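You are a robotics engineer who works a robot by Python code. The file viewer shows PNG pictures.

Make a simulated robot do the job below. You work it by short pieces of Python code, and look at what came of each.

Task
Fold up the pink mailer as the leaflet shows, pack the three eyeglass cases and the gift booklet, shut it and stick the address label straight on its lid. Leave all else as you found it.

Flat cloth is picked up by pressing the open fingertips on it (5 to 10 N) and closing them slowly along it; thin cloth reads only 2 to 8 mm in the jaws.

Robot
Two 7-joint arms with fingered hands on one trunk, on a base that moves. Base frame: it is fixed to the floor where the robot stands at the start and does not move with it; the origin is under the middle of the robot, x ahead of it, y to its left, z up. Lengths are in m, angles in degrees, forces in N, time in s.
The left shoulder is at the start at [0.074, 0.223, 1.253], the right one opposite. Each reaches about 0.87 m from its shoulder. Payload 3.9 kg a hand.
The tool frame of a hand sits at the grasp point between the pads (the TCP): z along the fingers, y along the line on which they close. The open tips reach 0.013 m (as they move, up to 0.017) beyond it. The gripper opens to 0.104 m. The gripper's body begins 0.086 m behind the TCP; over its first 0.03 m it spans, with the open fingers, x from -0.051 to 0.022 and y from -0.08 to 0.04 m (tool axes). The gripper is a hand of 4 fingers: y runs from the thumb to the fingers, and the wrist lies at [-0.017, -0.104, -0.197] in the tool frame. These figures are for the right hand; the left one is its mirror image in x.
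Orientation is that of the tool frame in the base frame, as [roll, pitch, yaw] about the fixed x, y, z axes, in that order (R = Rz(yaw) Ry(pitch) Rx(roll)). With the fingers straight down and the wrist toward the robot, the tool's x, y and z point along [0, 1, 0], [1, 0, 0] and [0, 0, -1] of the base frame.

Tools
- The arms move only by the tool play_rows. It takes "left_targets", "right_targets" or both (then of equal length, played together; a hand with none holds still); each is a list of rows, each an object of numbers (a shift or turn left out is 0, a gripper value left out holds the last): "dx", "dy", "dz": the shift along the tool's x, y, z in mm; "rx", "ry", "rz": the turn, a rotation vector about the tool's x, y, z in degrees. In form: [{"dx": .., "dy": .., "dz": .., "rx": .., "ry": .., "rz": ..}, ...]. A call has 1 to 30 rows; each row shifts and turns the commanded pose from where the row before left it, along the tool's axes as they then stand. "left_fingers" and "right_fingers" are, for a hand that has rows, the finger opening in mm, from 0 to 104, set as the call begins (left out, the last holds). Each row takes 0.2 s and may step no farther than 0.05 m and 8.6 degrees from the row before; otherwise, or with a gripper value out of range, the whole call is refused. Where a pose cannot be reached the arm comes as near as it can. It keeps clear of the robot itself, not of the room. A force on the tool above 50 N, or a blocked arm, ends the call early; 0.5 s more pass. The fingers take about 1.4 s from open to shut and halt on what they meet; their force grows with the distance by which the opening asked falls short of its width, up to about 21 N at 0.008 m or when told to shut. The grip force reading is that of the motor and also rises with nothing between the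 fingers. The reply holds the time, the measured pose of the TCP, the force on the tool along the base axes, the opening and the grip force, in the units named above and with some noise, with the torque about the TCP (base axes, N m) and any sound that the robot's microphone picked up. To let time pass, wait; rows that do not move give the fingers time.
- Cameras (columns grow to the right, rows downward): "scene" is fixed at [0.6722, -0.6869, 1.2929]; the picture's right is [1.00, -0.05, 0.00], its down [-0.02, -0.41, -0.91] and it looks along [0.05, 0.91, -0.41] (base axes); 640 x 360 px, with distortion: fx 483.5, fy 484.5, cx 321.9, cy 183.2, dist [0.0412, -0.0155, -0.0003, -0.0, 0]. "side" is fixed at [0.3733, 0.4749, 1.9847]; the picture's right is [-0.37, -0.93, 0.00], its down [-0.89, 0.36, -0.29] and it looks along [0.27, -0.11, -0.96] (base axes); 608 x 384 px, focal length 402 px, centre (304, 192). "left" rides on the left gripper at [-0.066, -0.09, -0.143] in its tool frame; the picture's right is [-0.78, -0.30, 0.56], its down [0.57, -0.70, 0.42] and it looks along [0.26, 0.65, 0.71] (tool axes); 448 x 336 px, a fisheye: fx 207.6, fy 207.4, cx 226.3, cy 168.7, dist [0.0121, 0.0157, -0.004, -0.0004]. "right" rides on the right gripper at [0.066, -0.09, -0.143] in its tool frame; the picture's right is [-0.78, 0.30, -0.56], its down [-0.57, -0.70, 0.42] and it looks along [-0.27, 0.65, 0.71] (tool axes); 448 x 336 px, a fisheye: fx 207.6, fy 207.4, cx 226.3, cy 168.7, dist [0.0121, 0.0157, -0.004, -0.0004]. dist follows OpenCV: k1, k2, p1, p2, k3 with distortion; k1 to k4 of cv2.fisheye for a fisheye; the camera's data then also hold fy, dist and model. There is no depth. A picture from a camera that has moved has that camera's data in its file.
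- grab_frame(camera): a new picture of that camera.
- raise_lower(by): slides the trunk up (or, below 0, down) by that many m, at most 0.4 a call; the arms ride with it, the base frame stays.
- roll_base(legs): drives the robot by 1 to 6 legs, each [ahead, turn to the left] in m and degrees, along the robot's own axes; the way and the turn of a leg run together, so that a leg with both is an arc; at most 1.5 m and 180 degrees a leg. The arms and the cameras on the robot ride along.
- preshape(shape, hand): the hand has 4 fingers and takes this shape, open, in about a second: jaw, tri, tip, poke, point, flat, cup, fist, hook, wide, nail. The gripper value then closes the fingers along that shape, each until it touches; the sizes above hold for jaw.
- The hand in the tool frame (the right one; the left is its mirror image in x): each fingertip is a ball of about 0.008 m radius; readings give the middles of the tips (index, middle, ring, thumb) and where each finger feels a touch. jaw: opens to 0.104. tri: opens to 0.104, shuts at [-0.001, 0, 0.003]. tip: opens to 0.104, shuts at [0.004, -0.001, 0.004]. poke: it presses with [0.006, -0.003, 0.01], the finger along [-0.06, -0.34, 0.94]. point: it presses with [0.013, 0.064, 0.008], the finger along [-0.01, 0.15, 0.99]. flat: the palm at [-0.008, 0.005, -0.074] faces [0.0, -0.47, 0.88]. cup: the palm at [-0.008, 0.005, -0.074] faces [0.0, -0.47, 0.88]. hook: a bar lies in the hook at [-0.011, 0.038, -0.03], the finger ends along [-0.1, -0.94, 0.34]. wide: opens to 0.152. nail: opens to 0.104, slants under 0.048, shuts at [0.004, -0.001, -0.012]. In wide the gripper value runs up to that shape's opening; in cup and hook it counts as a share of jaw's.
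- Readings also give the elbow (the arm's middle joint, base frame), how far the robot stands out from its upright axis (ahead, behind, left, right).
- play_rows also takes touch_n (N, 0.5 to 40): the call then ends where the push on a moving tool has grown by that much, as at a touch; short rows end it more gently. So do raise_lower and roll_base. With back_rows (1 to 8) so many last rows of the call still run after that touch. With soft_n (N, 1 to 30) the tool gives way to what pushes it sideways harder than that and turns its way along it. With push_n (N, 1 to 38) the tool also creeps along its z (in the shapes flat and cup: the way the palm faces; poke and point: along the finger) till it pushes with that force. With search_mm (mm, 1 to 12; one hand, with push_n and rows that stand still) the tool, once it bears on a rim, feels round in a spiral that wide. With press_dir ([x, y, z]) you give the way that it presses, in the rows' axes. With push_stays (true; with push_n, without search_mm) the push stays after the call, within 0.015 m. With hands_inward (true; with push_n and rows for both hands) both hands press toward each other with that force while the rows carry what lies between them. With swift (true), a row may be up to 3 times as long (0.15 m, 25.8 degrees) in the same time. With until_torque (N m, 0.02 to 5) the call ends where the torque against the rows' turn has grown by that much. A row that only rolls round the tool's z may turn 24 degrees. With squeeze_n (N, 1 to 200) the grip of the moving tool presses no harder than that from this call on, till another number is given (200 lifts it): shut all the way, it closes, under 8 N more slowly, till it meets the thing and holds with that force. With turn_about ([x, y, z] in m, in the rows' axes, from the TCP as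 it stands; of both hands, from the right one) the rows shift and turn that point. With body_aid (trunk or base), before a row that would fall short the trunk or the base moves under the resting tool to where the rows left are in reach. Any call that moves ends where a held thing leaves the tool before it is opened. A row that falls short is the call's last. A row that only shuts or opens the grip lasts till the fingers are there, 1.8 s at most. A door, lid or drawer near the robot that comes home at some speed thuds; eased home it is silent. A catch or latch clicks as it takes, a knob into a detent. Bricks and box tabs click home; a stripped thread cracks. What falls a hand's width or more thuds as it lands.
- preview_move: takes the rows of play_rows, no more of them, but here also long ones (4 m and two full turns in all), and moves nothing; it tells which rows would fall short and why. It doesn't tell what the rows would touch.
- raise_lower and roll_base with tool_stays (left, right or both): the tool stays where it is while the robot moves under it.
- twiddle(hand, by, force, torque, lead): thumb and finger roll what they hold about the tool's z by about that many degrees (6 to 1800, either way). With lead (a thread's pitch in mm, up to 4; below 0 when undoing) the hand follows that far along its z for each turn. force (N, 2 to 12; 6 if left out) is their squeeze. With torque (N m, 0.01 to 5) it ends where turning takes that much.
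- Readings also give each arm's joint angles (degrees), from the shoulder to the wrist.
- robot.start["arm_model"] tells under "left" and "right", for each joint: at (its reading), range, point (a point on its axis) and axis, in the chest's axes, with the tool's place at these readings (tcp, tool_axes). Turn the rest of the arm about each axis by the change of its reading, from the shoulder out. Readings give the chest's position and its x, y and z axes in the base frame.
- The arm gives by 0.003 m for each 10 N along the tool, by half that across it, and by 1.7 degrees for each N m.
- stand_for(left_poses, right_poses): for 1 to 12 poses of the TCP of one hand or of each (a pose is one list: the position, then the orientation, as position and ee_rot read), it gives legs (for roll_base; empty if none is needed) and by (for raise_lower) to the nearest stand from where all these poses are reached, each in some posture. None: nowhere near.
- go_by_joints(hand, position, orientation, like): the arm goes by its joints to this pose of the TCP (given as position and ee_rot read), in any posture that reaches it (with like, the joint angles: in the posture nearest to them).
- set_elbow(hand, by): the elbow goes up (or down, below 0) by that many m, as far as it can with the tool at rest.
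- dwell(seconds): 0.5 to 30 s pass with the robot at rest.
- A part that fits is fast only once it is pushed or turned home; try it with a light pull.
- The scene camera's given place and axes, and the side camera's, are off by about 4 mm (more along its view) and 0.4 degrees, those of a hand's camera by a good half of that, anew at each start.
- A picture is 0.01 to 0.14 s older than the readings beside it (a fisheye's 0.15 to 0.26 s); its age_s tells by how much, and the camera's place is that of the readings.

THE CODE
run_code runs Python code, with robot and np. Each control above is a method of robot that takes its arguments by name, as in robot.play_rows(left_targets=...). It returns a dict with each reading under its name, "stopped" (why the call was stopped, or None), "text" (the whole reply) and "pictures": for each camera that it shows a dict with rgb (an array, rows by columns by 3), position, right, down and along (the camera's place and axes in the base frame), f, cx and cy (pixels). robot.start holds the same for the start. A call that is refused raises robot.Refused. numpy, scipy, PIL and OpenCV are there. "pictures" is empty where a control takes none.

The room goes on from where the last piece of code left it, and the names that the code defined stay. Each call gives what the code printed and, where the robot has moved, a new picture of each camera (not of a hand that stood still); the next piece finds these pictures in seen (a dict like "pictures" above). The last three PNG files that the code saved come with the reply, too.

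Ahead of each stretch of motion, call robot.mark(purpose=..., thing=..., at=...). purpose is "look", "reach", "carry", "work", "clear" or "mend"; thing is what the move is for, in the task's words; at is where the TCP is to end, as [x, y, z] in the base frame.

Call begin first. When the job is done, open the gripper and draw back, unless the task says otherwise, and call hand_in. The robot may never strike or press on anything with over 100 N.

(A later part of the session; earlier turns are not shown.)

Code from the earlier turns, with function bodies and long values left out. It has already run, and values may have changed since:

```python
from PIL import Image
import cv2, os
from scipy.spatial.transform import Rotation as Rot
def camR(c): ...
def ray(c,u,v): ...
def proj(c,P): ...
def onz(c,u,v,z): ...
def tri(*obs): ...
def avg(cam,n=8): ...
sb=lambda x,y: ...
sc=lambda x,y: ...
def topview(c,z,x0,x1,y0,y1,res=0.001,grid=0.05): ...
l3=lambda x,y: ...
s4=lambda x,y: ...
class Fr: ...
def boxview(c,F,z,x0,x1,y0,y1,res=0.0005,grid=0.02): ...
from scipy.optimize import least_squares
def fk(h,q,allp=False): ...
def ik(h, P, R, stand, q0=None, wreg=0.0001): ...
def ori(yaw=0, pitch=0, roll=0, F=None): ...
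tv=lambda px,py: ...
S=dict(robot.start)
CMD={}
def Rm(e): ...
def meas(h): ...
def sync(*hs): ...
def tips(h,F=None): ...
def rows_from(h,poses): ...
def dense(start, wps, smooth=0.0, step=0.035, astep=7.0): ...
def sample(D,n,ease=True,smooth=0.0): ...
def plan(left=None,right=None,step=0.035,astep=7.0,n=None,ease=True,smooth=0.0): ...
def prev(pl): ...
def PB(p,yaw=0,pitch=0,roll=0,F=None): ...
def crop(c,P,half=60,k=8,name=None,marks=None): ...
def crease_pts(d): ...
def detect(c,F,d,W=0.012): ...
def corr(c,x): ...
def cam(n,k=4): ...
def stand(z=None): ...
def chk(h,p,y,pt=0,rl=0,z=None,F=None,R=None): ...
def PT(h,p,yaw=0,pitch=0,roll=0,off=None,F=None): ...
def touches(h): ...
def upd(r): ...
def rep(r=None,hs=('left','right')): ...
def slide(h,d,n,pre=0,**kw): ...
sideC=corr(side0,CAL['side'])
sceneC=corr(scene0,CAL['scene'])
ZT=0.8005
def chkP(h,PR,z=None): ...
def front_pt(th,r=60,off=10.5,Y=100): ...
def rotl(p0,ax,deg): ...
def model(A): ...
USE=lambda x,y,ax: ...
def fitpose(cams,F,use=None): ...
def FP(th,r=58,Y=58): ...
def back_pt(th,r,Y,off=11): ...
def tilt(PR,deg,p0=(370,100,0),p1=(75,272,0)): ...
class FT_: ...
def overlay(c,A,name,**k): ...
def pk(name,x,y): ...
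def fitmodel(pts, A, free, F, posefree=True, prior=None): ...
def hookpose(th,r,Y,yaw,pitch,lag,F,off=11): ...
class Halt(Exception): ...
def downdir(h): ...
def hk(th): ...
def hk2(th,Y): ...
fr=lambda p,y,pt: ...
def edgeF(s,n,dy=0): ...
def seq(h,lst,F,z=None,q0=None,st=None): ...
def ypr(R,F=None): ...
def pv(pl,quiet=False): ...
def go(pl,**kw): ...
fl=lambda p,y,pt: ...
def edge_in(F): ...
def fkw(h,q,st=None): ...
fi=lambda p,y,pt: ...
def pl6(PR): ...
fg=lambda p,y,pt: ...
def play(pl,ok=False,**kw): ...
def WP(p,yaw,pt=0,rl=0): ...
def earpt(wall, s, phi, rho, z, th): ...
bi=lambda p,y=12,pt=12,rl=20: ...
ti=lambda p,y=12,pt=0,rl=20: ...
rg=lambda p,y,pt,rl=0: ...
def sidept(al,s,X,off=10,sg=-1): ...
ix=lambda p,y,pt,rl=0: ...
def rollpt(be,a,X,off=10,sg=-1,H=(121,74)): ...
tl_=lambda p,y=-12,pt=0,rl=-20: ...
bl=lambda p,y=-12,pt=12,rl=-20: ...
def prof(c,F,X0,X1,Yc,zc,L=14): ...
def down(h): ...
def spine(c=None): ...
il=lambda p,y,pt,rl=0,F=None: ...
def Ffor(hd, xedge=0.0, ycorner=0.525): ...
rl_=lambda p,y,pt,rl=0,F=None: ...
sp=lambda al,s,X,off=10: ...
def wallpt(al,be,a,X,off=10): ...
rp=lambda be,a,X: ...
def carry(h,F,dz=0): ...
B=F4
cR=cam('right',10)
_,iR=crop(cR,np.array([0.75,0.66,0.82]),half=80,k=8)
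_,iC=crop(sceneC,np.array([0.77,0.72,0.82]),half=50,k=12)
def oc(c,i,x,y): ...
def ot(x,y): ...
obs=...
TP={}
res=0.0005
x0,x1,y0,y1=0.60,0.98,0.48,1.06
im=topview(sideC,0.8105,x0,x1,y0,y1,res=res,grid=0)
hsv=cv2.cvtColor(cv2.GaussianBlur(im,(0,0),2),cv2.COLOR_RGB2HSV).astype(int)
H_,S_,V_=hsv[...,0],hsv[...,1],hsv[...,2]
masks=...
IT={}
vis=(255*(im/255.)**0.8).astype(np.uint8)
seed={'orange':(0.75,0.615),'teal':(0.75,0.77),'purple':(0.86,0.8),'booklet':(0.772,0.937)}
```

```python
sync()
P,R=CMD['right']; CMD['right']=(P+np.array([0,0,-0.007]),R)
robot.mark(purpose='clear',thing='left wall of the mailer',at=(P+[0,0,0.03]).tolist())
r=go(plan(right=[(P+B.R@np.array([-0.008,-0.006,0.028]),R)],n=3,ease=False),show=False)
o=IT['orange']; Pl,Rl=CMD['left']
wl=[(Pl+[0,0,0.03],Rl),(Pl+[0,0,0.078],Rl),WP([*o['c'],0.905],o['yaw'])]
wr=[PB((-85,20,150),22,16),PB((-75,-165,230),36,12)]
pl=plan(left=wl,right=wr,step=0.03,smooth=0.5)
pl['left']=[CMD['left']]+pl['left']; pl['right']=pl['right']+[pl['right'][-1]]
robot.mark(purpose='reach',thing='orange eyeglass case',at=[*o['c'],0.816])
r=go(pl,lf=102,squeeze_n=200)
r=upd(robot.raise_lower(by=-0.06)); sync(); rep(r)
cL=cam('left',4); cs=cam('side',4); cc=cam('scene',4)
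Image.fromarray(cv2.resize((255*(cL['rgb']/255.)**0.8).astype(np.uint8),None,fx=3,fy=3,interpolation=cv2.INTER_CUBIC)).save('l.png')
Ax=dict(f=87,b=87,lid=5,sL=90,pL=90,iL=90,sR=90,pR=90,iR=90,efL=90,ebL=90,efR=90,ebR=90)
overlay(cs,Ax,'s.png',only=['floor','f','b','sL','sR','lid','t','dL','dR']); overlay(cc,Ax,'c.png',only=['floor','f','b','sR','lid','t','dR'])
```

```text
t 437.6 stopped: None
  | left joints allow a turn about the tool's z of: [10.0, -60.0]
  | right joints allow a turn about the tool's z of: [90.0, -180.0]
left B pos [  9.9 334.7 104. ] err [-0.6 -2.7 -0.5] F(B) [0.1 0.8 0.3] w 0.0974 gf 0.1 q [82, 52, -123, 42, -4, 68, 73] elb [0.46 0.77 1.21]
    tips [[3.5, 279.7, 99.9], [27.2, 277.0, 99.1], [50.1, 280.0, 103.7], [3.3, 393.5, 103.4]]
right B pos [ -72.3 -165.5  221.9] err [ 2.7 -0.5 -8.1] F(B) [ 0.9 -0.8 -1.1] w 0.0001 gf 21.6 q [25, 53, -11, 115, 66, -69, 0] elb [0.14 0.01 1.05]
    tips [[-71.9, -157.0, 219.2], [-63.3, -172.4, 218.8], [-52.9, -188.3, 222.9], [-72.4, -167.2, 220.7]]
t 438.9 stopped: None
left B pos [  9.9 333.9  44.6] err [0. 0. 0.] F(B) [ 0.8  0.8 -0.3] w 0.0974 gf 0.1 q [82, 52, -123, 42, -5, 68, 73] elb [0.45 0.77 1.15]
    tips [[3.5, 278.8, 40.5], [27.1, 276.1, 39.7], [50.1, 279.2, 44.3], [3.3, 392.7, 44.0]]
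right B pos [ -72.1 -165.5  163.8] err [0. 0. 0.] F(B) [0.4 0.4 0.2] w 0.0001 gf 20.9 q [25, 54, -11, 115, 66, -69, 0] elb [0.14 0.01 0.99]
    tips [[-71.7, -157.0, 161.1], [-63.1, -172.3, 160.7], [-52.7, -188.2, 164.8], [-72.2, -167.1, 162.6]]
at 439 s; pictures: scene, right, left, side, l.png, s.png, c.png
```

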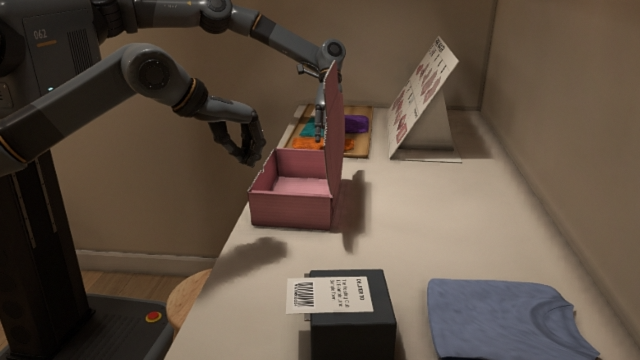

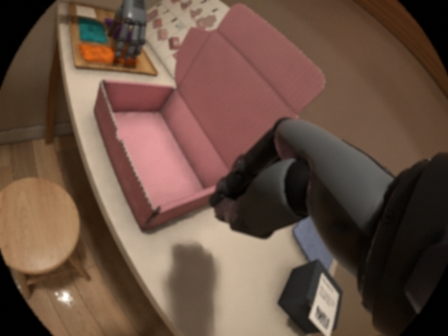

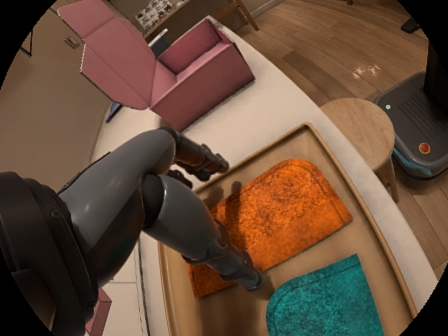

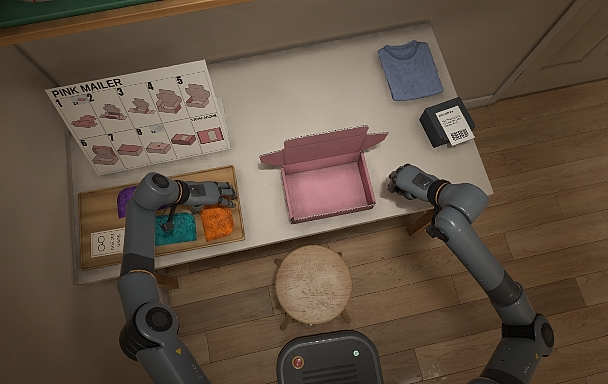

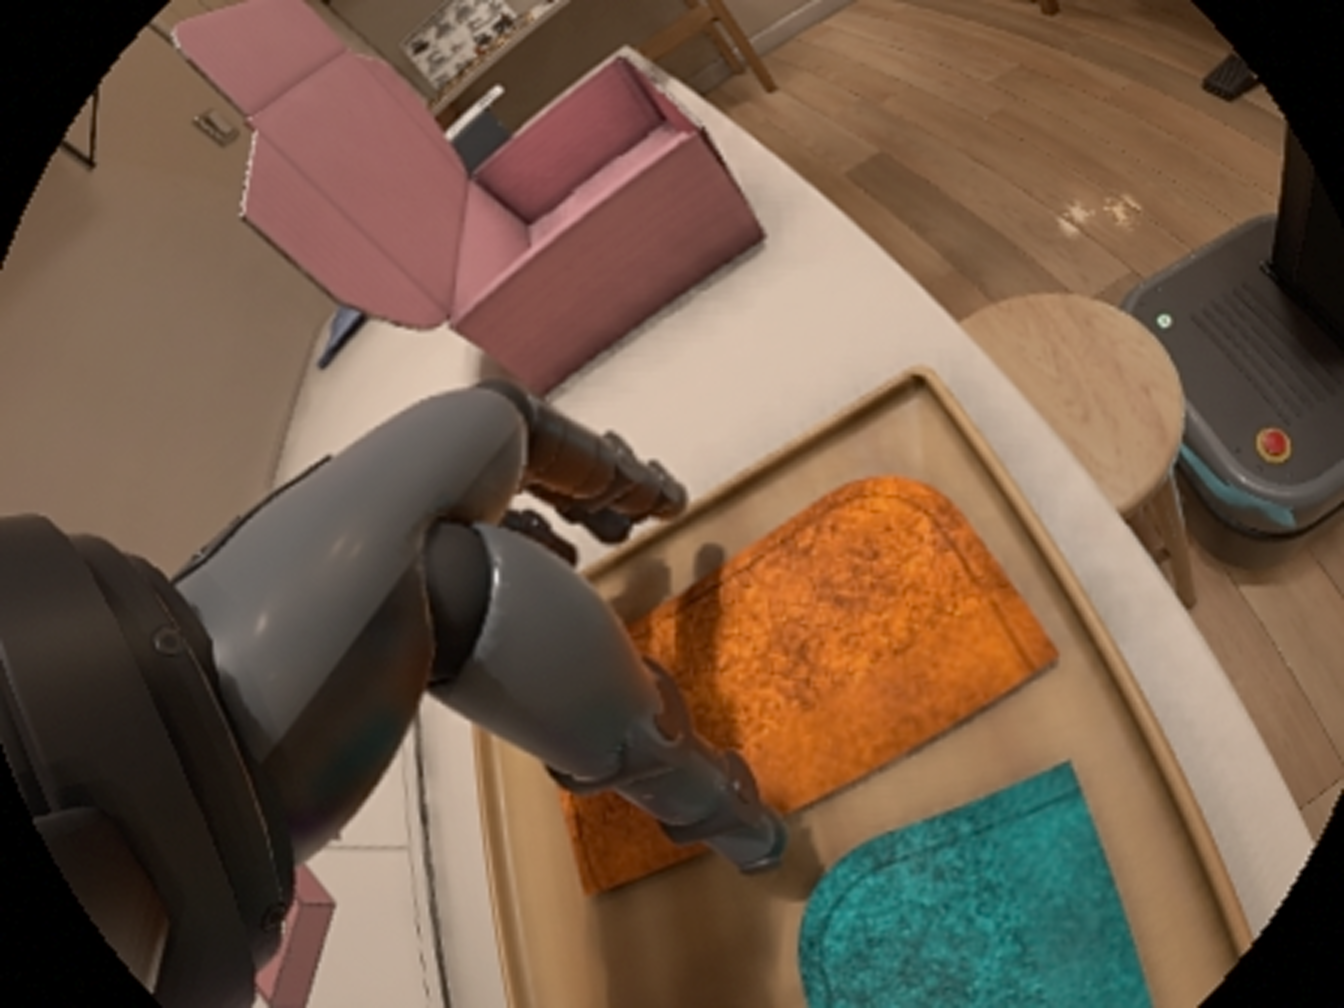

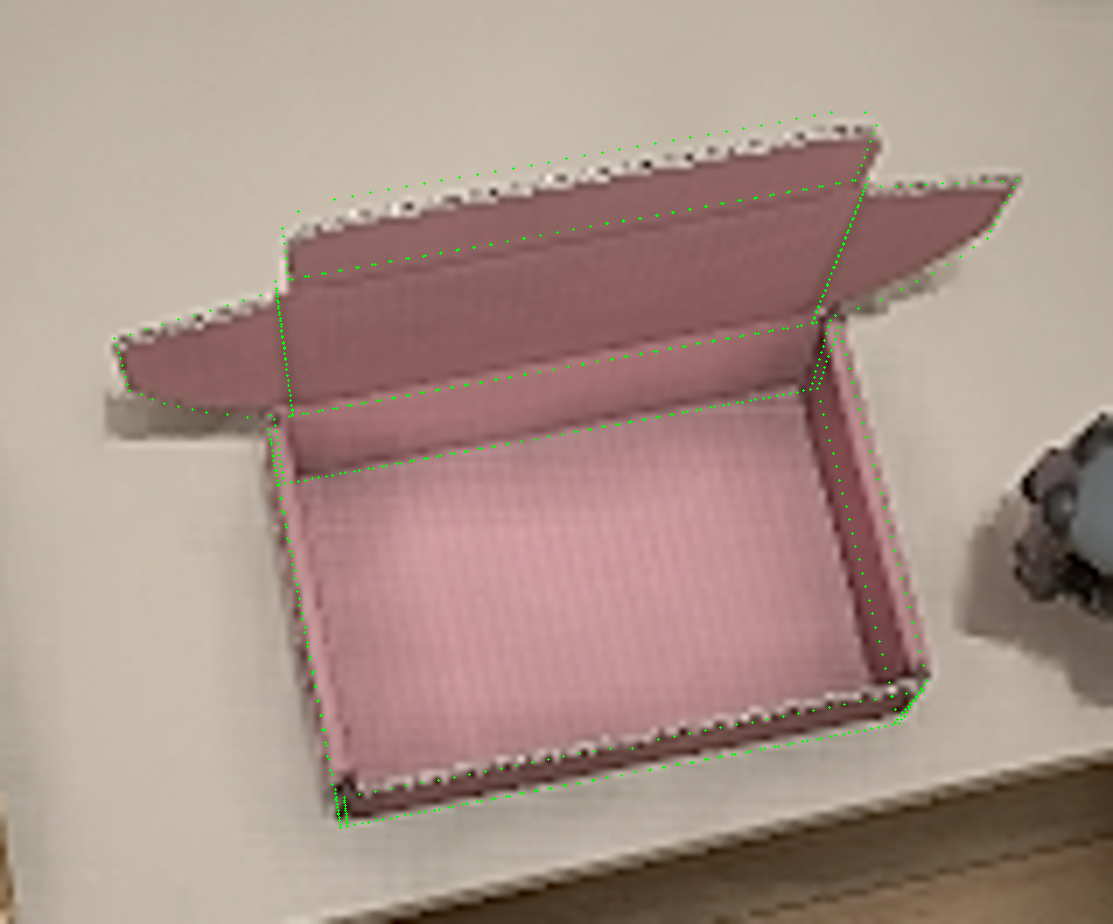

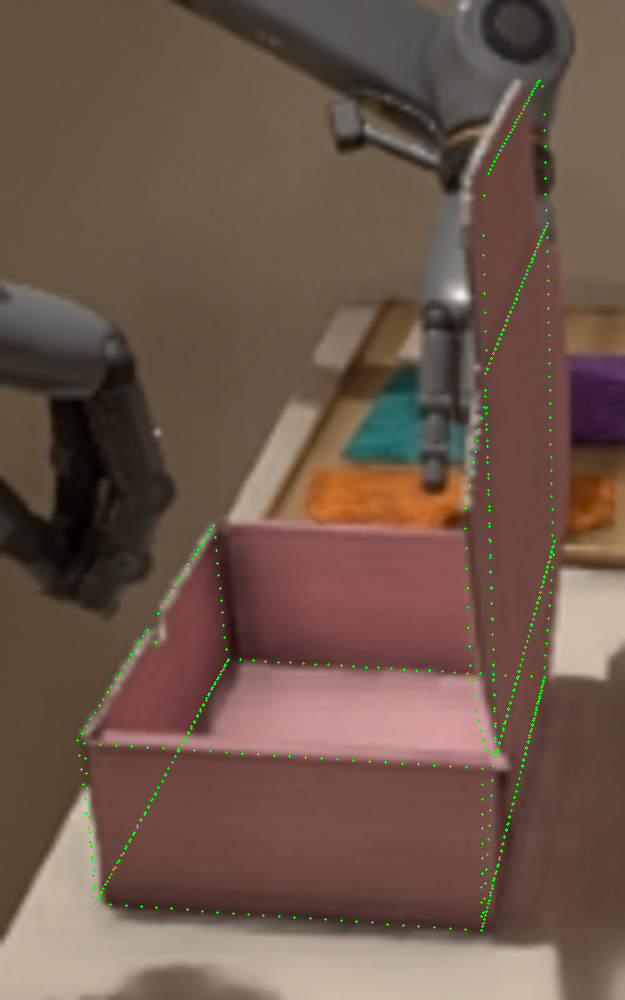

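```python
pts=[('floor',3,pk('s.png',342,820)),('floor',0,pk('s.png',905,715)),('sR',3,pk('s.png',930,675)),('sR',2,pk('s.png',843,317)),('sL',2,pk('s.png',270,415)),('dL',5,pk('s.png',117,343)),('dR',5,pk('s.png',1020,179)),('lid',2,pk('s.png',284,285)),('lid',3,pk('s.png',863,186)),('floor',0,pk('c.png',107,903)),('floor',1,pk('c.png',492,927)),('lid',3,pk('c.png',481,372)),('t',6,pk('c.png',469,178)),('t',3,pk('c.png',520,82)),('f',6,pk('c.png',87,738))]
A2,F2=fitmodel(pts,Ax,['f','b','lid','t','dL','dR'],B); B=F2; Ax=A2
def ol(x,y): return (cL,x/3-.5+1/6,y/3-.5+1/6)
for k,l,t in (('orFL',(1057,657),(826,631)),('orBL',(588,895),(860,287)),('tealFR',(1069,762),(775,598)),('trFR',(921,372),(1036,694))):
    p,e=tri(ol(*l),ot(*t)); print(k,p.round(4),round((p[2]-ZT)*1000,1),np.round(np.array(e)*1000,1))
im=topview(cL,0.8095,0.62,0.88,0.52,0.74,res=0.00025,grid=0.02); im=(255*(im/255.)**0.8).astype(np.uint8)
for t in tips('left'): cv2.circle(im,(int((0.74-t[1])/0.00025),int((0.88-t[0])/0.00025)),28,(0,255,0),1)
Image.fromarray(im).save('t.png'); print(tips('left').round(4))
```

```text
pose [  0.6815   0.2816 -10.7759] {'f': 86.9, 'b': 91.7, 'lid': 0.3, 'sL': 90.0, 'pL': 90.0, 'iL': 90.0, 'sR': 90.0, 'pR': 90.0, 'iR': 90.0, 'efL': 90.0, 'ebL': 90.0, 'efR': 90.0, 'ebR': 90.0, 't': 4.4, 'dL': -0.9, 'dR': -1.6} res [0.  0.  0.8 0.1 0.4 0.7 0.7 0.2 0.2 1.  0.1 0.  0.2 0.1 0.9 0.5 1.2 0.6
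 0.4 0.5 0.  1.  0.1 0.2 0.6 3.6 1.1 0.9 0.  0.8]
orFL [0.6704 0.6706 0.8019] 1.4 [0.2 0.2]
orBL [0.8439 0.6534 0.8095] 9.0 [1.6 1.6]
tealFR [0.6862 0.6967 0.8042] 3.7 [0.4 0.4]
trFR [0.6376 0.5627 0.8081] 7.6 [1. 1.]
[[0.7346 0.5561 0.841 ]
 [0.7573 0.5489 0.8402]
 [0.7804 0.5475 0.8448]
 [0.7562 0.6678 0.8445]]
at 439 s; pictures: t.png
```

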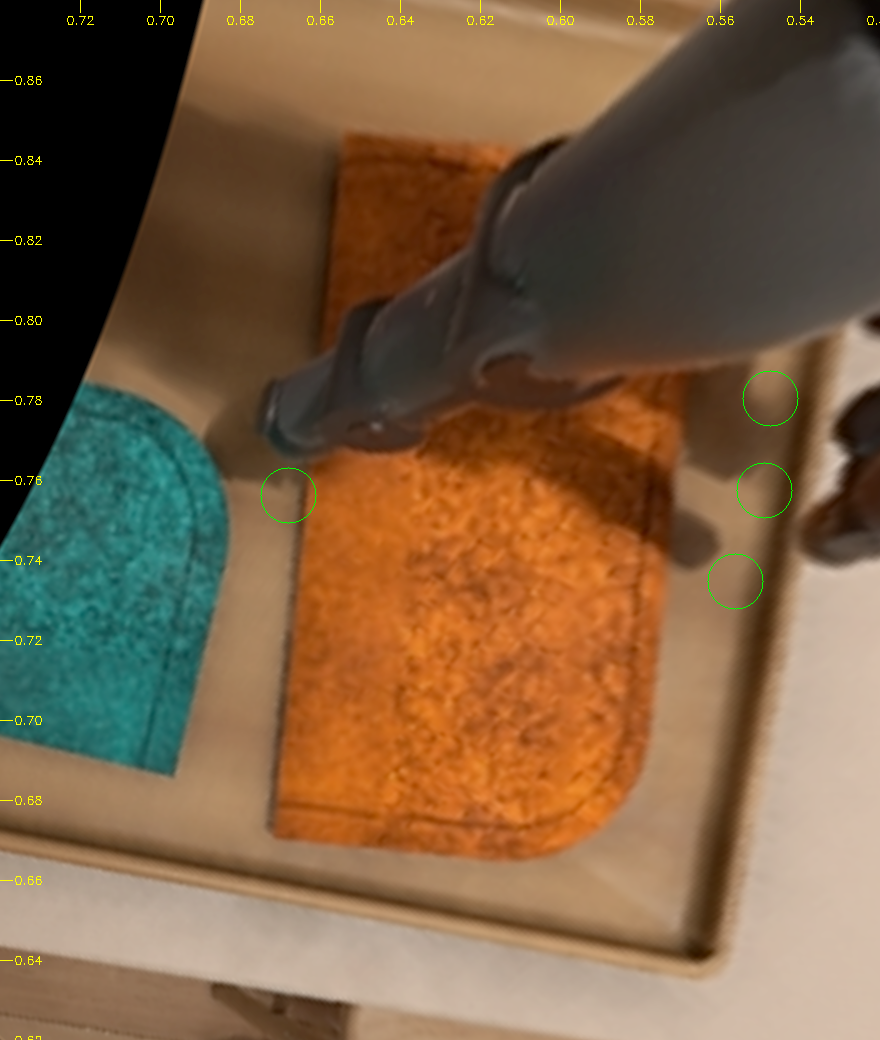

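```python
g=WP([0.755,0.6165,0.8215],-95.1,1.5)
robot.mark(purpose='reach',thing='orange eyeglass case',at=[0.755,0.6165,0.817])
r=go(plan(left=[WP([0.755,0.6165,0.835],-95.1,1.5),g],n=3,ease=False),lf=106,show=False)
r=play({'left':[CMD['left']]*3},push_n=4); print(tips('left').round(4))
r=play({'left':[CMD['left']]*4},lf=60,squeeze_n=10,ok=True); print(tips('left').round(4))
cL=cam('left',3); Image.fromarray(cv2.resize((255*(cL['rgb']/255.)**0.8).astype(np.uint8)[100:,120:400],None,fx=4,fy=4,interpolation=cv2.INTER_CUBIC)).save('l.png')
```

```text
t 440.8 stopped: None
  | left_mean force: [0.16, -0.84, 2.82]
  | left_touch: [-, -, -, [-0.0033, -0.0696, 0.006]]
  | right_mean force: [-0.26, -0.2, 0.03]
  | left joints allow a turn about the tool's z of: [10.0, -70.0]
left B pos [ 10.  342.4  20.7] err [0. 0. 0.] F(B) [ 0.1 -0.8  3.3] w 0.1045 gf 0.1 q [78, 50, -122, 36, -2, 69, 70] elb [0.45 0.77 1.12]
    tips [[4.0, 282.6, 19.0], [27.4, 282.3, 18.3], [51.0, 284.8, 22.0], [3.9, 403.8, 17.9]]
    touch(B) left [None, None, None, [-0.4, 411.2, 13.0]]
[[0.7383 0.5585 0.8195]
 [0.7612 0.5538 0.8188]
 [0.7848 0.5519 0.8225]
 [0.7609 0.6775 0.8184]]
t 443.5 stopped: None
  | left_mean force: [0.24, 0.15, 1.62]
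  | left_touch: [[-0.0097, 0.0325, 0.0076], [0.0113, 0.0328, 0.0074], [0.0369, 0.0334, 0.0091], [0.0001, -0.058, 0.0063]]
  | right_mean force: [0.02, 0.01, 0.04]
  | left joints allow a turn about the tool's z of: [10.0, -70.0]
left B pos [  9.4 345.1  20.1] err [-0.6  2.6 -0.6] F(B) [ 1.  -0.   3.7] w 0.0824 gf 5.1 q [78, 50, -121, 37, -2, 69, 70] elb [0.46 0.77 1.13]
    tips [[2.3, 307.3, 17.0], [24.3, 308.3, 16.8], [44.7, 315.4, 20.0], [3.8, 407.0, 18.8]]
    touch(B) left [[3.0, 311.6, 13.4], [24.0, 313.4, 13.5], [49.5, 315.4, 11.8], [3.5, 402.6, 12.3]]
[[0.7412 0.5831 0.8175]
 [0.763  0.5799 0.8173]
 [0.7844 0.5831 0.8205]
 [0.7613 0.6807 0.8193]]
at 444 s; pictures: scene, left, side, l.png
```

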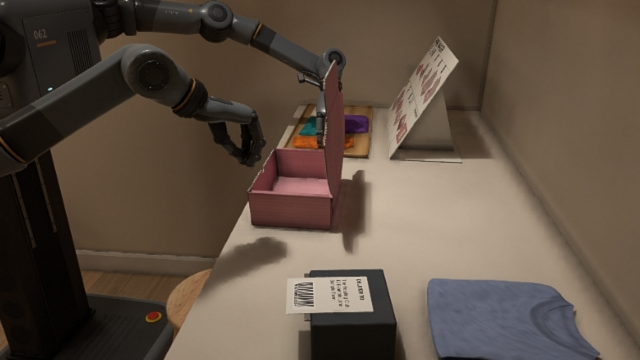

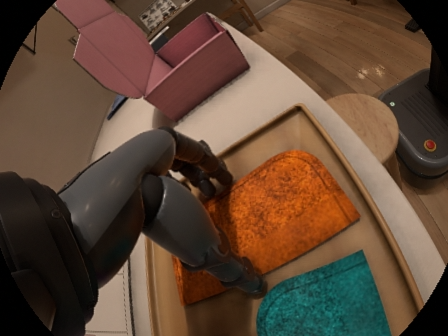

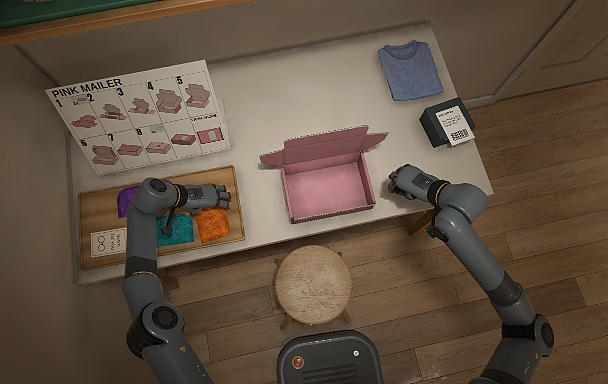

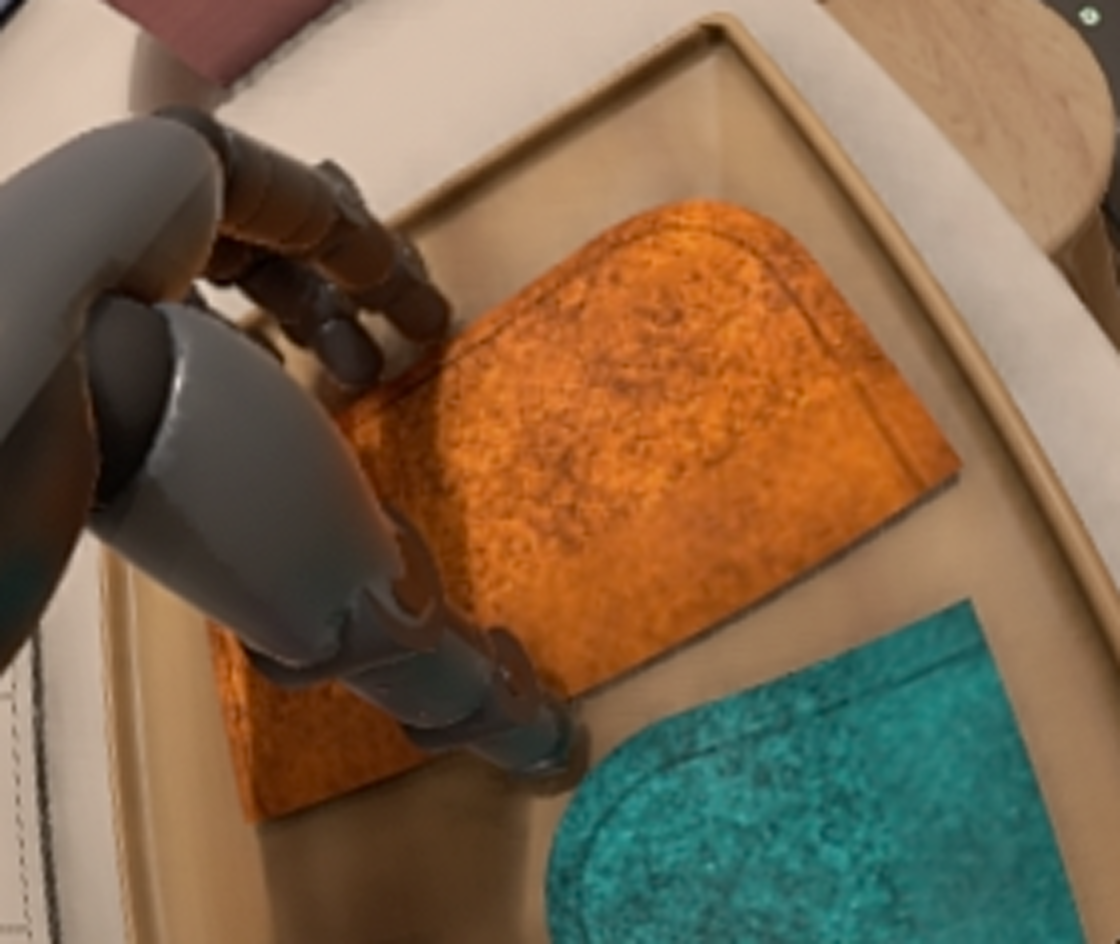

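```python
sync('left'); P,R=CMD['left']; Yv=B.R[:,1]
robot.mark(purpose='mend',thing='orange eyeglass case',at=(P-Yv*0.004-[0,0,0.004]).tolist())
r=go(plan(left=[(P-Yv*0.015,R)],n=2,ease=False),ok=True); print(tips('left').round(4))
sync('left'); P,R=CMD['left']; pb=B.b(P)*1000
Pn=B.w(np.array([pb[0],340,20])/1000)
r=go(plan(left=[(Pn,R)],n=3,ease=False),lf=104,show=False,ok=True)
r=play({'left':[CMD['left']]*4},push_n=5)
cL=cam('left',2); Image.fromarray(cv2.resize((255*(cL['rgb']/255.)**0.8).astype(np.uint8)[100:,120:400],None,fx=4,fy=4,interpolation=cv2.INTER_CUBIC)).save('l.png')
```

```text
t 444.4 stopped: None
  | left_touch: [[-0.0103, 0.0315, 0.0084], [0.0118, 0.0307, 0.0084], [0.0365, 0.0306, 0.0092], [0.0003, -0.0606, 0.0072]]
  | left joints allow a turn about the tool's z of: [10.0, -70.0]
left B pos [ 11.5 330.5  20.8] err [2.2 0.4 0.7] F(B) [-0.   1.2  5.8] w 0.0803 gf 5.1 q [78, 50, -121, 39, -3, 67, 71] elb [0.46 0.76 1.13]
    tips [[5.6, 293.4, 18.2], [26.4, 295.0, 18.3], [47.1, 302.1, 21.1], [5.8, 392.4, 19.5]]
    touch(B) left [[4.6, 297.9, 13.2], [26.5, 301.0, 13.2], [51.0, 303.6, 12.4], [5.5, 390.6, 12.0]]
[[0.7419 0.5688 0.8187]
 [0.7626 0.5664 0.8188]
 [0.7842 0.5695 0.8216]
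 [0.7606 0.666  0.82  ]]
t 446.5 stopped: None
  | left_mean force: [-0.33, 0.2, 2.31]
  | left_touch: [-, [0.0106, 0.0639, 0.0121], -, [-0.0004, -0.061, 0.0079]]
  | right_mean force: [-0.11, -0.18, -0.05]
  | left joints allow a turn about the tool's z of: [0.0, -70.0]
left B pos [ 11.7 338.3  14.3] err [0. 0. 0.] F(B) [-1.4  1.   4.4] w 0.0952 gf 0.1 q [77, 49, -121, 36, -2, 69, 70] elb [0.46 0.76 1.12]
    tips [[5.3, 282.5, 11.9], [28.8, 279.4, 12.8], [52.4, 282.4, 15.4], [5.6, 398.9, 11.4]]
    touch(B) left [None, [28.8, 275.4, 4.3], None, [5.1, 398.6, 4.4]]
at 447 s; pictures: scene, left, side, l.png
```

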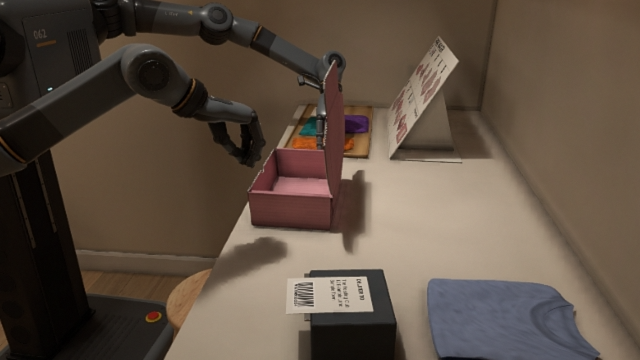

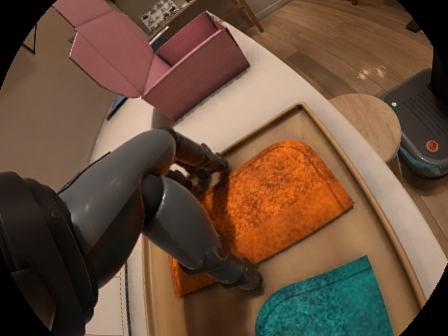

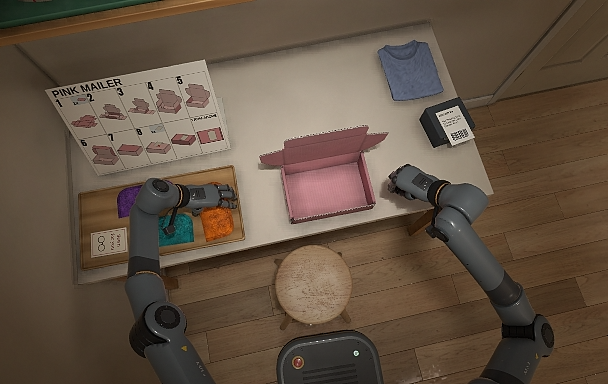

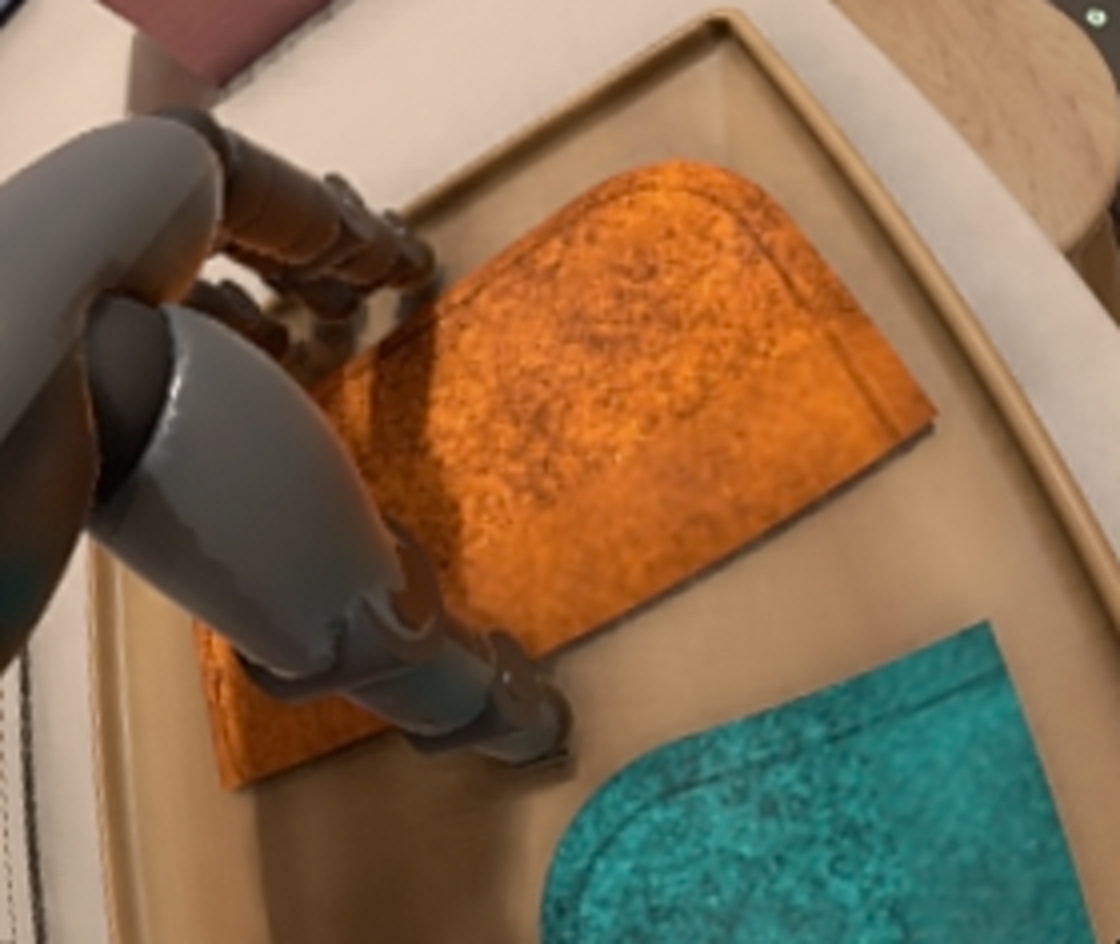

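```python
robot.mark(purpose='reach',thing='orange eyeglass case',at=CMD['left'][0].tolist())
r=play({'left':[CMD['left']]*3},lf=60,squeeze_n=12,ok=True)
P,R=CMD['left']
robot.mark(purpose='carry',thing='orange eyeglass case',at=PB((-6,0,16))[0].tolist())
r=go(plan(left=[(P+[0,0,0.03],R)],n=4),ok=True)
cL=cam('left',2); Image.fromarray(cv2.resize((255*(cL['rgb']/255.)**0.8).astype(np.uint8)[100:,120:400],None,fx=4,fy=4,interpolation=cv2.INTER_CUBIC)).save('l.png')
```

```text
t 448.4 stopped: None
  | left_mean force: [-0.16, 0.53, 5.89]
  | left_touch: [[-0.011, 0.0406, 0.0041], [0.0109, 0.0461, 0.0096], [0.0337, 0.0412, 0.0014], [0.0001, -0.0523, 0.0026]]
  | right_mean force: [-0.02, -0.08, -0.07]
  | left joints allow a turn about the tool's z of: [0.0, -70.0]
left B pos [ 10.9 339.5  14.5] err [-0.7  1.2  0.2] F(B) [-0.   1.8  5.8] w 0.0816 gf 12.0 q [77, 49, -121, 36, -2, 68, 70] elb [0.46 0.77 1.12]
    tips [[5.3, 292.3, 11.8], [27.0, 293.3, 12.9], [49.2, 296.2, 16.2], [6.3, 394.9, 10.8]]
    touch(B) left [[4.3, 297.8, 11.6], [26.7, 294.5, 6.3], [48.8, 302.0, 14.4], [5.5, 391.4, 10.3]]
t 449.8 stopped: None
  | left_touch: [[-0.0111, 0.0413, 0.0045], [0.011, 0.043, 0.0038], [0.034, 0.0423, 0.0026], [0.0, -0.0501, 0.0004]]
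  | left joints allow a turn about the tool's z of: [10.0, -70.0]
left B pos [ 12.6 336.3  42.1] err [ 1.  -2.  -2.2] F(B) [ 0.  -0.2  0. ] w 0.0819 gf 11.8 q [80, 52, -120, 40, -4, 69, 72] elb [0.45 0.77 1.14]
    tips [[6.9, 289.2, 39.4], [29.1, 290.1, 39.1], [50.9, 293.0, 43.8], [8.2, 391.8, 38.4]]
    touch(B) left [[5.9, 294.0, 38.8], [28.1, 294.6, 39.6], [50.9, 297.7, 40.8], [7.4, 386.1, 40.2]]
at 450 s; pictures: scene, left, side, l.png
```

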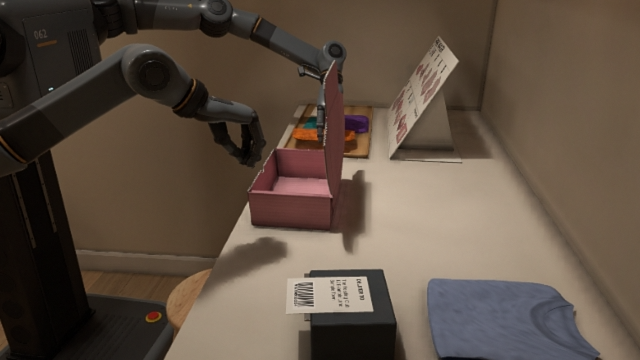

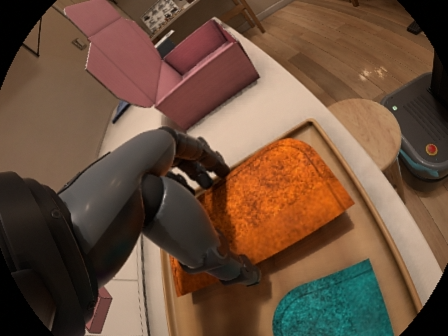

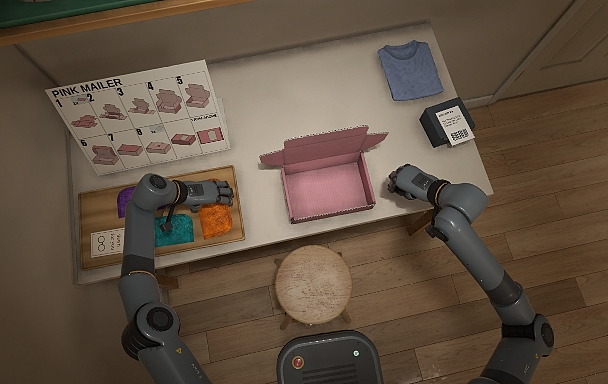

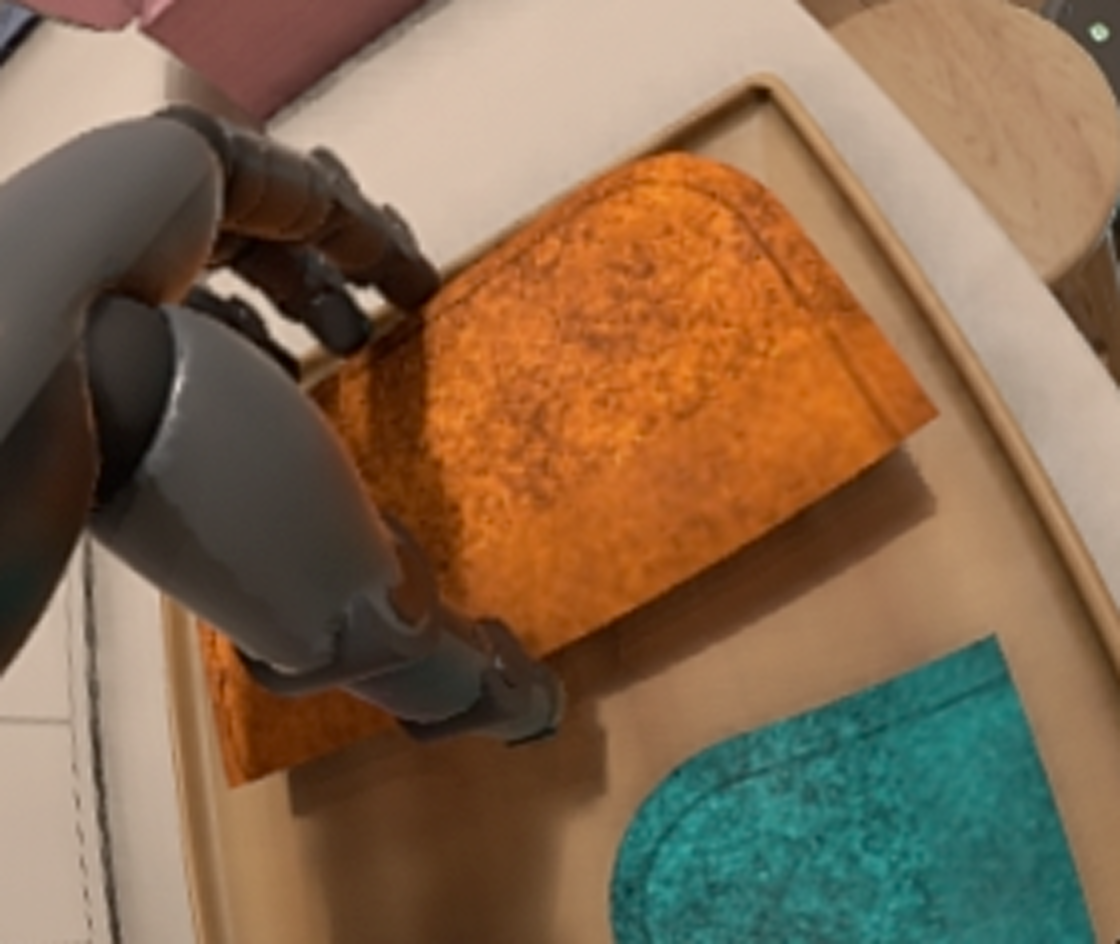

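```python
def intool(c,u,v,zt,h='left'):
    P,R=meas(h); d=R.T@ray(c,u,v); o=R.T@(c['position']-P); return o+d*(zt-o[2])/d[2]
a=intool(cL,120+938/4-.5,100+413/4-.5,0.002); b=intool(cL,120+232/4-.5,100+786/4-.5,0.002); print(a.round(4),b.round(4),np.degrees(np.arctan2(b[1]-a[1],b[0]-a[0])))
sync('left')
wl=[PB((5,325,95),-72,1.5),PB((-25,200,118),-28,1.5),PB((-16,40,116),-3,1.5),PB((-8,0,100),0,1.5)]
pl=plan(left=wl,step=0.032,smooth=0.7); 
r=go(pl,ok=True)
cs=cam('side',2); overlay(cs,Ax,'s.png',only=['floor','f','b','sL','sR']); cR=cam('right',2); overlay(cR,Ax,'r.png',only=['floor','f','b','sL','sR','lid'])
```

```text
[-0.0904 -0.0526  0.002 ] [ 0.0806 -0.0522  0.002 ] 0.14388352191251258
16 rows; left hand would fall short: row 11, 12, 13, 14, 15, 16 (row 11: joint 5, 7 at its end (1 is at the shoulder); short by 0.017 m and 3.0 degrees; another posture of the arm reaches the last pose; with body_aid the robot looks for a place from which the rows are in reach)
Traceback (most recent call last):
  File "code184", line 7, in <module>
    r=go(pl,ok=True)
  File "code80", line 14, in go
    if not pv(pl,True): raise Halt('preview')
                        ^^^^^^^^^^^^^^^^^^^^^
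Halt: preview
at 450 s; pictures: scene, side
```

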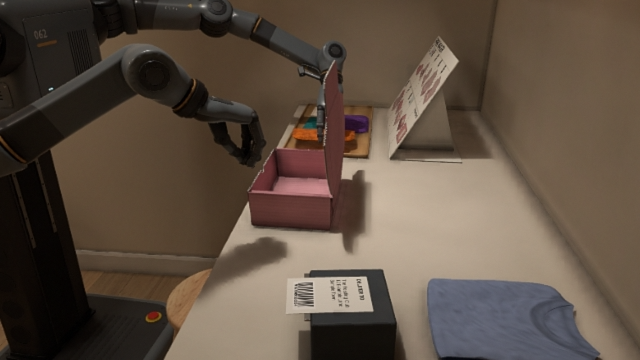

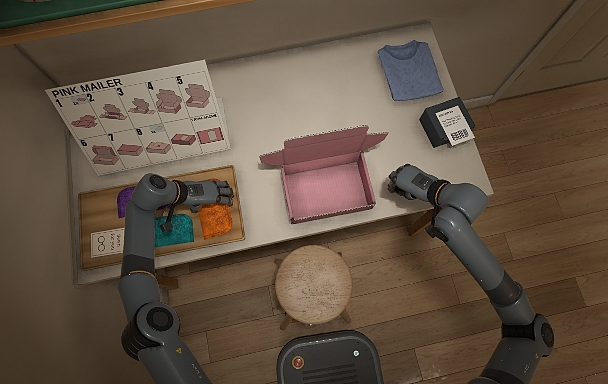

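```python
def fam(h,P_,R_,q0,q3s,cz=None):
    st=stand(cz); Rs=Rot.from_euler('z',st[2],degrees=True).as_matrix(); Pc=Rs.T@(np.array(P_)-[st[0],st[1],st[3]]); Rc=Rs.T@R_
    q=np.array(q0,float); out=[]
    for q3 in q3s:
        def f(x):
            qq=np.r_[x[:2],q3,x[2:]]; p,r=fk(h,qq); return np.r_[p-Pc,0.2*Rot.from_matrix(r@Rc.T).as_rotvec()]
        s=least_squares(f,np.r_[q[:2],q[3:]],xtol=1e-8); q=np.r_[s.x[:2],q3,s.x[2:]]
        _,_,pts=fk(h,q,True); el=(pts@Rs.T+[st[0],st[1],st[3]])[3]; print('  ',q.round(),round(np.linalg.norm(s.fun)*1000,1),el.round(2))
q0=S['left_joint angles']; print(q0)
for nm,(P_,R_) in (('now',meas('left')),('above box',PB((-8,0,105),0,1.5)),('in box',PB((-8,0,16),0,1.5)),('teal',WP([*IT['teal']['c'],0.815],-13,1.5)),('booklet',WP([*IT['booklet']['c'],0.815],-11,1.5))):
    print(nm); fam('left',P_,R_,[80,40,-120,60,-40,60,120],(-140,-120,-100,-80,-60,-40,-20))
```

```text
[80.1, 52.0, -120.3, 39.6, -4.2, 68.6, 72.1]
now
   [  87.   49. -140.   44.   14.   67.   66.] 0.0 [0.46 0.76 1.16]
   [  80.   52. -120.   40.   -4.   68.   72.] 0.0 [0.46 0.77 1.14]
   [  73.   52. -100.   36.  -22.   72.   77.] 0.0 [0.45 0.78 1.11]
   [ 66.  50. -80.  32. -40.  75.  81.] 0.0 [0.45 0.78 1.09]
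   [ 62.  47. -60.  30. -58.  80.  83.] 0.0 [0.45 0.77 1.07]
   [ 58.  43. -40.  28. -76.  84.  84.] 0.0 [0.44 0.76 1.06]
   [ 56.  39. -20.  27. -96.  88.  84.] 0.0 [0.44 0.75 1.05]
above box
   [ 124.   15. -140.   67.  -62.   33.  248.] 0.0 [0.4  0.55 1.29]
   [ 114.   24. -120.   66.  -86.   45.  253.] 0.0 [0.44 0.59 1.26]
   [ 102.   28. -100.   67. -104.   56.  252.] 0.0 [0.46 0.62 1.22]
   [  89.   29.  -80.   68. -120.   66.  248.] 0.0 [0.47 0.64 1.16]
   [  76.   26.  -60.   69. -136.   76.  240.] 0.0 [0.46 0.65 1.1 ]
   [  64.   18.  -40.   72. -155.   83.  230.] 0.0 [0.44 0.64 1.04]
   [  53.    4.  -20.   76. -176.   88.  215.] 0.0 [0.4  0.6  0.98]
in box
   [ 113.    9. -140.   60.  -72.   30.  257.] 0.0 [0.42 0.53 1.23]
   [ 104.   18. -120.   60.  -95.   42.  259.] 0.0 [0.45 0.57 1.2 ]
   [  92.   23. -100.   61. -113.   52.  256.] 0.0 [0.46 0.61 1.16]
   [  80.   24.  -80.   63. -129.   61.  250.] 0.0 [0.46 0.63 1.11]
   [  68.   21.  -60.   65. -145.   69.  241.] 0.0 [0.45 0.64 1.05]
   [  55.   14.  -40.   68. -163.   75.  230.] 0.0 [0.42 0.63 1.  ]
   [  45.    1.  -20.   71. -183.   78.  215.] 0.0 [0.37 0.6  0.95]
teal
   [  95.   80. -140.   81.  -27.    7.  150.] 0.0 [0.38 0.88 1.22]
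   [  83.   84. -120.   77.  -56.   14.  172.] 0.0 [0.37 0.89 1.2 ]
   [  70.   85. -100.   76.  -70.   20.  179.] 0.0 [0.36 0.91 1.18]
   [ 56.  85. -80.  76. -80.  26. 182.] 0.0 [0.35 0.91 1.15]
   [ 42.  82. -60.  75. -89.  32. 183.] 0.0 [0.34 0.92 1.12]
   [ 30.  77. -40.  75. -98.  39. 183.] 0.0 [0.33 0.92 1.09]
   [  21.   68.  -20.   75. -109.   48.  180.] 0.0 [0.32 0.92 1.04]
booklet
   [  82.   81. -140.   62.   22.   21.  101.] 0.0 [0.38 0.89 1.19]
   [  70.   83. -120.   57.   -1.   24.  116.] 0.0 [0.36 0.91 1.16]
   [  58.   84. -100.   54.  -19.   27.  126.] 0.0 [0.35 0.91 1.14]
   [ 47.  82. -80.  51. -35.  31. 133.] 0.0 [0.35 0.92 1.12]
   [ 38.  79. -60.  48. -51.  36. 139.] 0.0 [0.34 0.92 1.1 ]
   [ 30.  75. -40.  46. -67.  41. 142.] 0.0 [0.34 0.92 1.08]
   [ 25.  68. -20.  45. -85.  47. 144.] 0.0 [0.33 0.91 1.05]
at 450 s; pictures: none, as the robot has not moved
```

```python
import itertools,io,contextlib
good=[]
for X,Y,z,yw,pt in itertools.product((-60,-110),(260,200),(125,),(-45,-30),(15,28,40)):
    wl=[PB((-5,325,90),-74,1.5+pt*0.2),PB((X,Y,z),yw,pt),PB((-25,40,118),-5,4),PB((-8,0,100),0,1.5),PB((-8,0,20),0,1.5)]
    pl=plan(left=wl,step=0.035,smooth=0.7)
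    t=robot.preview_move(left_targets=rows_from('left',pl['left'][:30]))['text'].split('\n')[0]
    print(X,Y,z,yw,pt,len(pl['left']),t[:110])
```

```text
-60 260 125 -45 15 17 every row is in reach
-60 260 125 -45 28 18 every row is in reach
-60 260 125 -45 40 21 every row is in reach
-60 260 125 -30 15 19 every row is in reach
-60 260 125 -30 28 20 every row is in reach
-60 260 125 -30 40 21 every row is in reach
-60 200 125 -45 15 17 every row is in reach
-60 200 125 -45 28 18 every row is in reach
-60 200 125 -45 40 21 every row is in reach
-60 200 125 -30 15 18 every row is in reach
-60 200 125 -30 28 19 every row is in reach
-60 200 125 -30 40 21 every row is in reach
-110 260 125 -45 15 18 every row is in reach
-110 260 125 -45 28 19 every row is in reach
-110 260 125 -45 40 21 every row is in reach
-110 260 125 -30 15 20 every row is in reach
-110 260 125 -30 28 20 every row is in reach
-110 260 125 -30 40 21 every row is in reach
-110 200 125 -45 15 17 every row is in reach
-110 200 125 -45 28 18 every row is in reach
-110 200 125 -45 40 21 every row is in reach
-110 200 125 -30 15 18 every row is in reach
-110 200 125 -30 28 19 every row is in reach
-110 200 125 -30 40 21 every row is in reach
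at 450 s; pictures: scene, side
```

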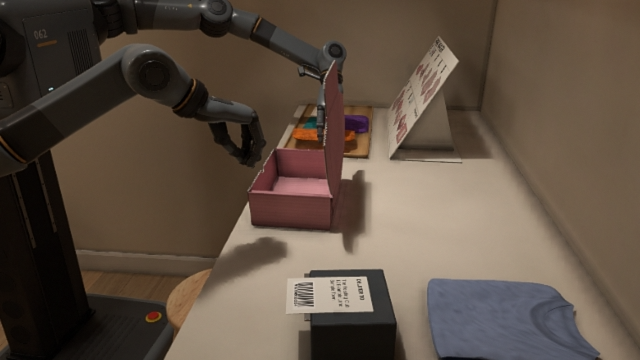

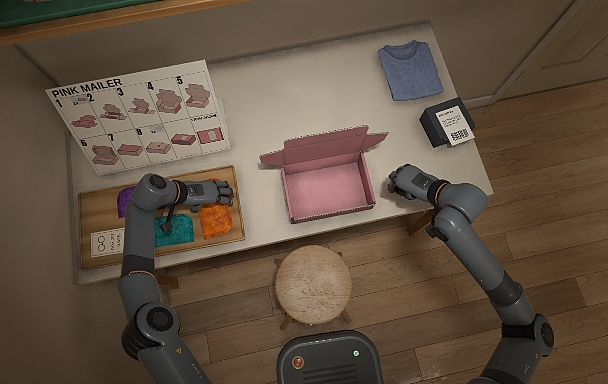

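```python
wl=[PB((-5,325,90),-74,6),PB((-70,240,125),-42,22),PB((-25,40,118),-5,4),PB((-8,5,98),0,1.5)]
pl=plan(left=wl,step=0.032,smooth=0.7)
robot.mark(purpose='carry',thing='orange eyeglass case',at=PB((-6,5,16))[0].tolist())
r=go(pl,ok=True)
cs=cam('side',2); overlay(cs,Ax,'s.png',only=['floor','f','b','sL','sR']); cR=cam('right',2); overlay(cR,Ax,'r.png',only=['floor','f','b','sL','sR','lid'])
```

```text
t 453.4 stopped: None
  | left_touch: [[-0.0102, 0.0426, 0.0044], [0.0112, 0.0422, 0.0042], [0.0328, 0.042, 0.0046], [0.0, -0.0493, 0.0003]]
  | left joints allow a turn about the tool's z of: [40.0, -70.0]
left B pos [-10.9   4.8  96.1] err [-2.9 -0.2 -1.9] F(B) [-0.2  0.7  0.3] w 0.0829 gf 12.1 q [104, 31, -110, 90, 64, -54, 98] elb [0.46 0.63 1.23]
    tips [[35.3, -6.2, 93.0], [36.9, 15.9, 92.8], [36.5, 37.9, 97.4], [-66.4, 6.0, 92.9]]
    touch(B) left [[31.7, -5.7, 92.7], [31.5, 15.7, 92.9], [31.5, 37.3, 92.5], [-60.2, 5.1, 94.7]]
at 453 s; pictures: scene, left, side, s.png, r.png
```

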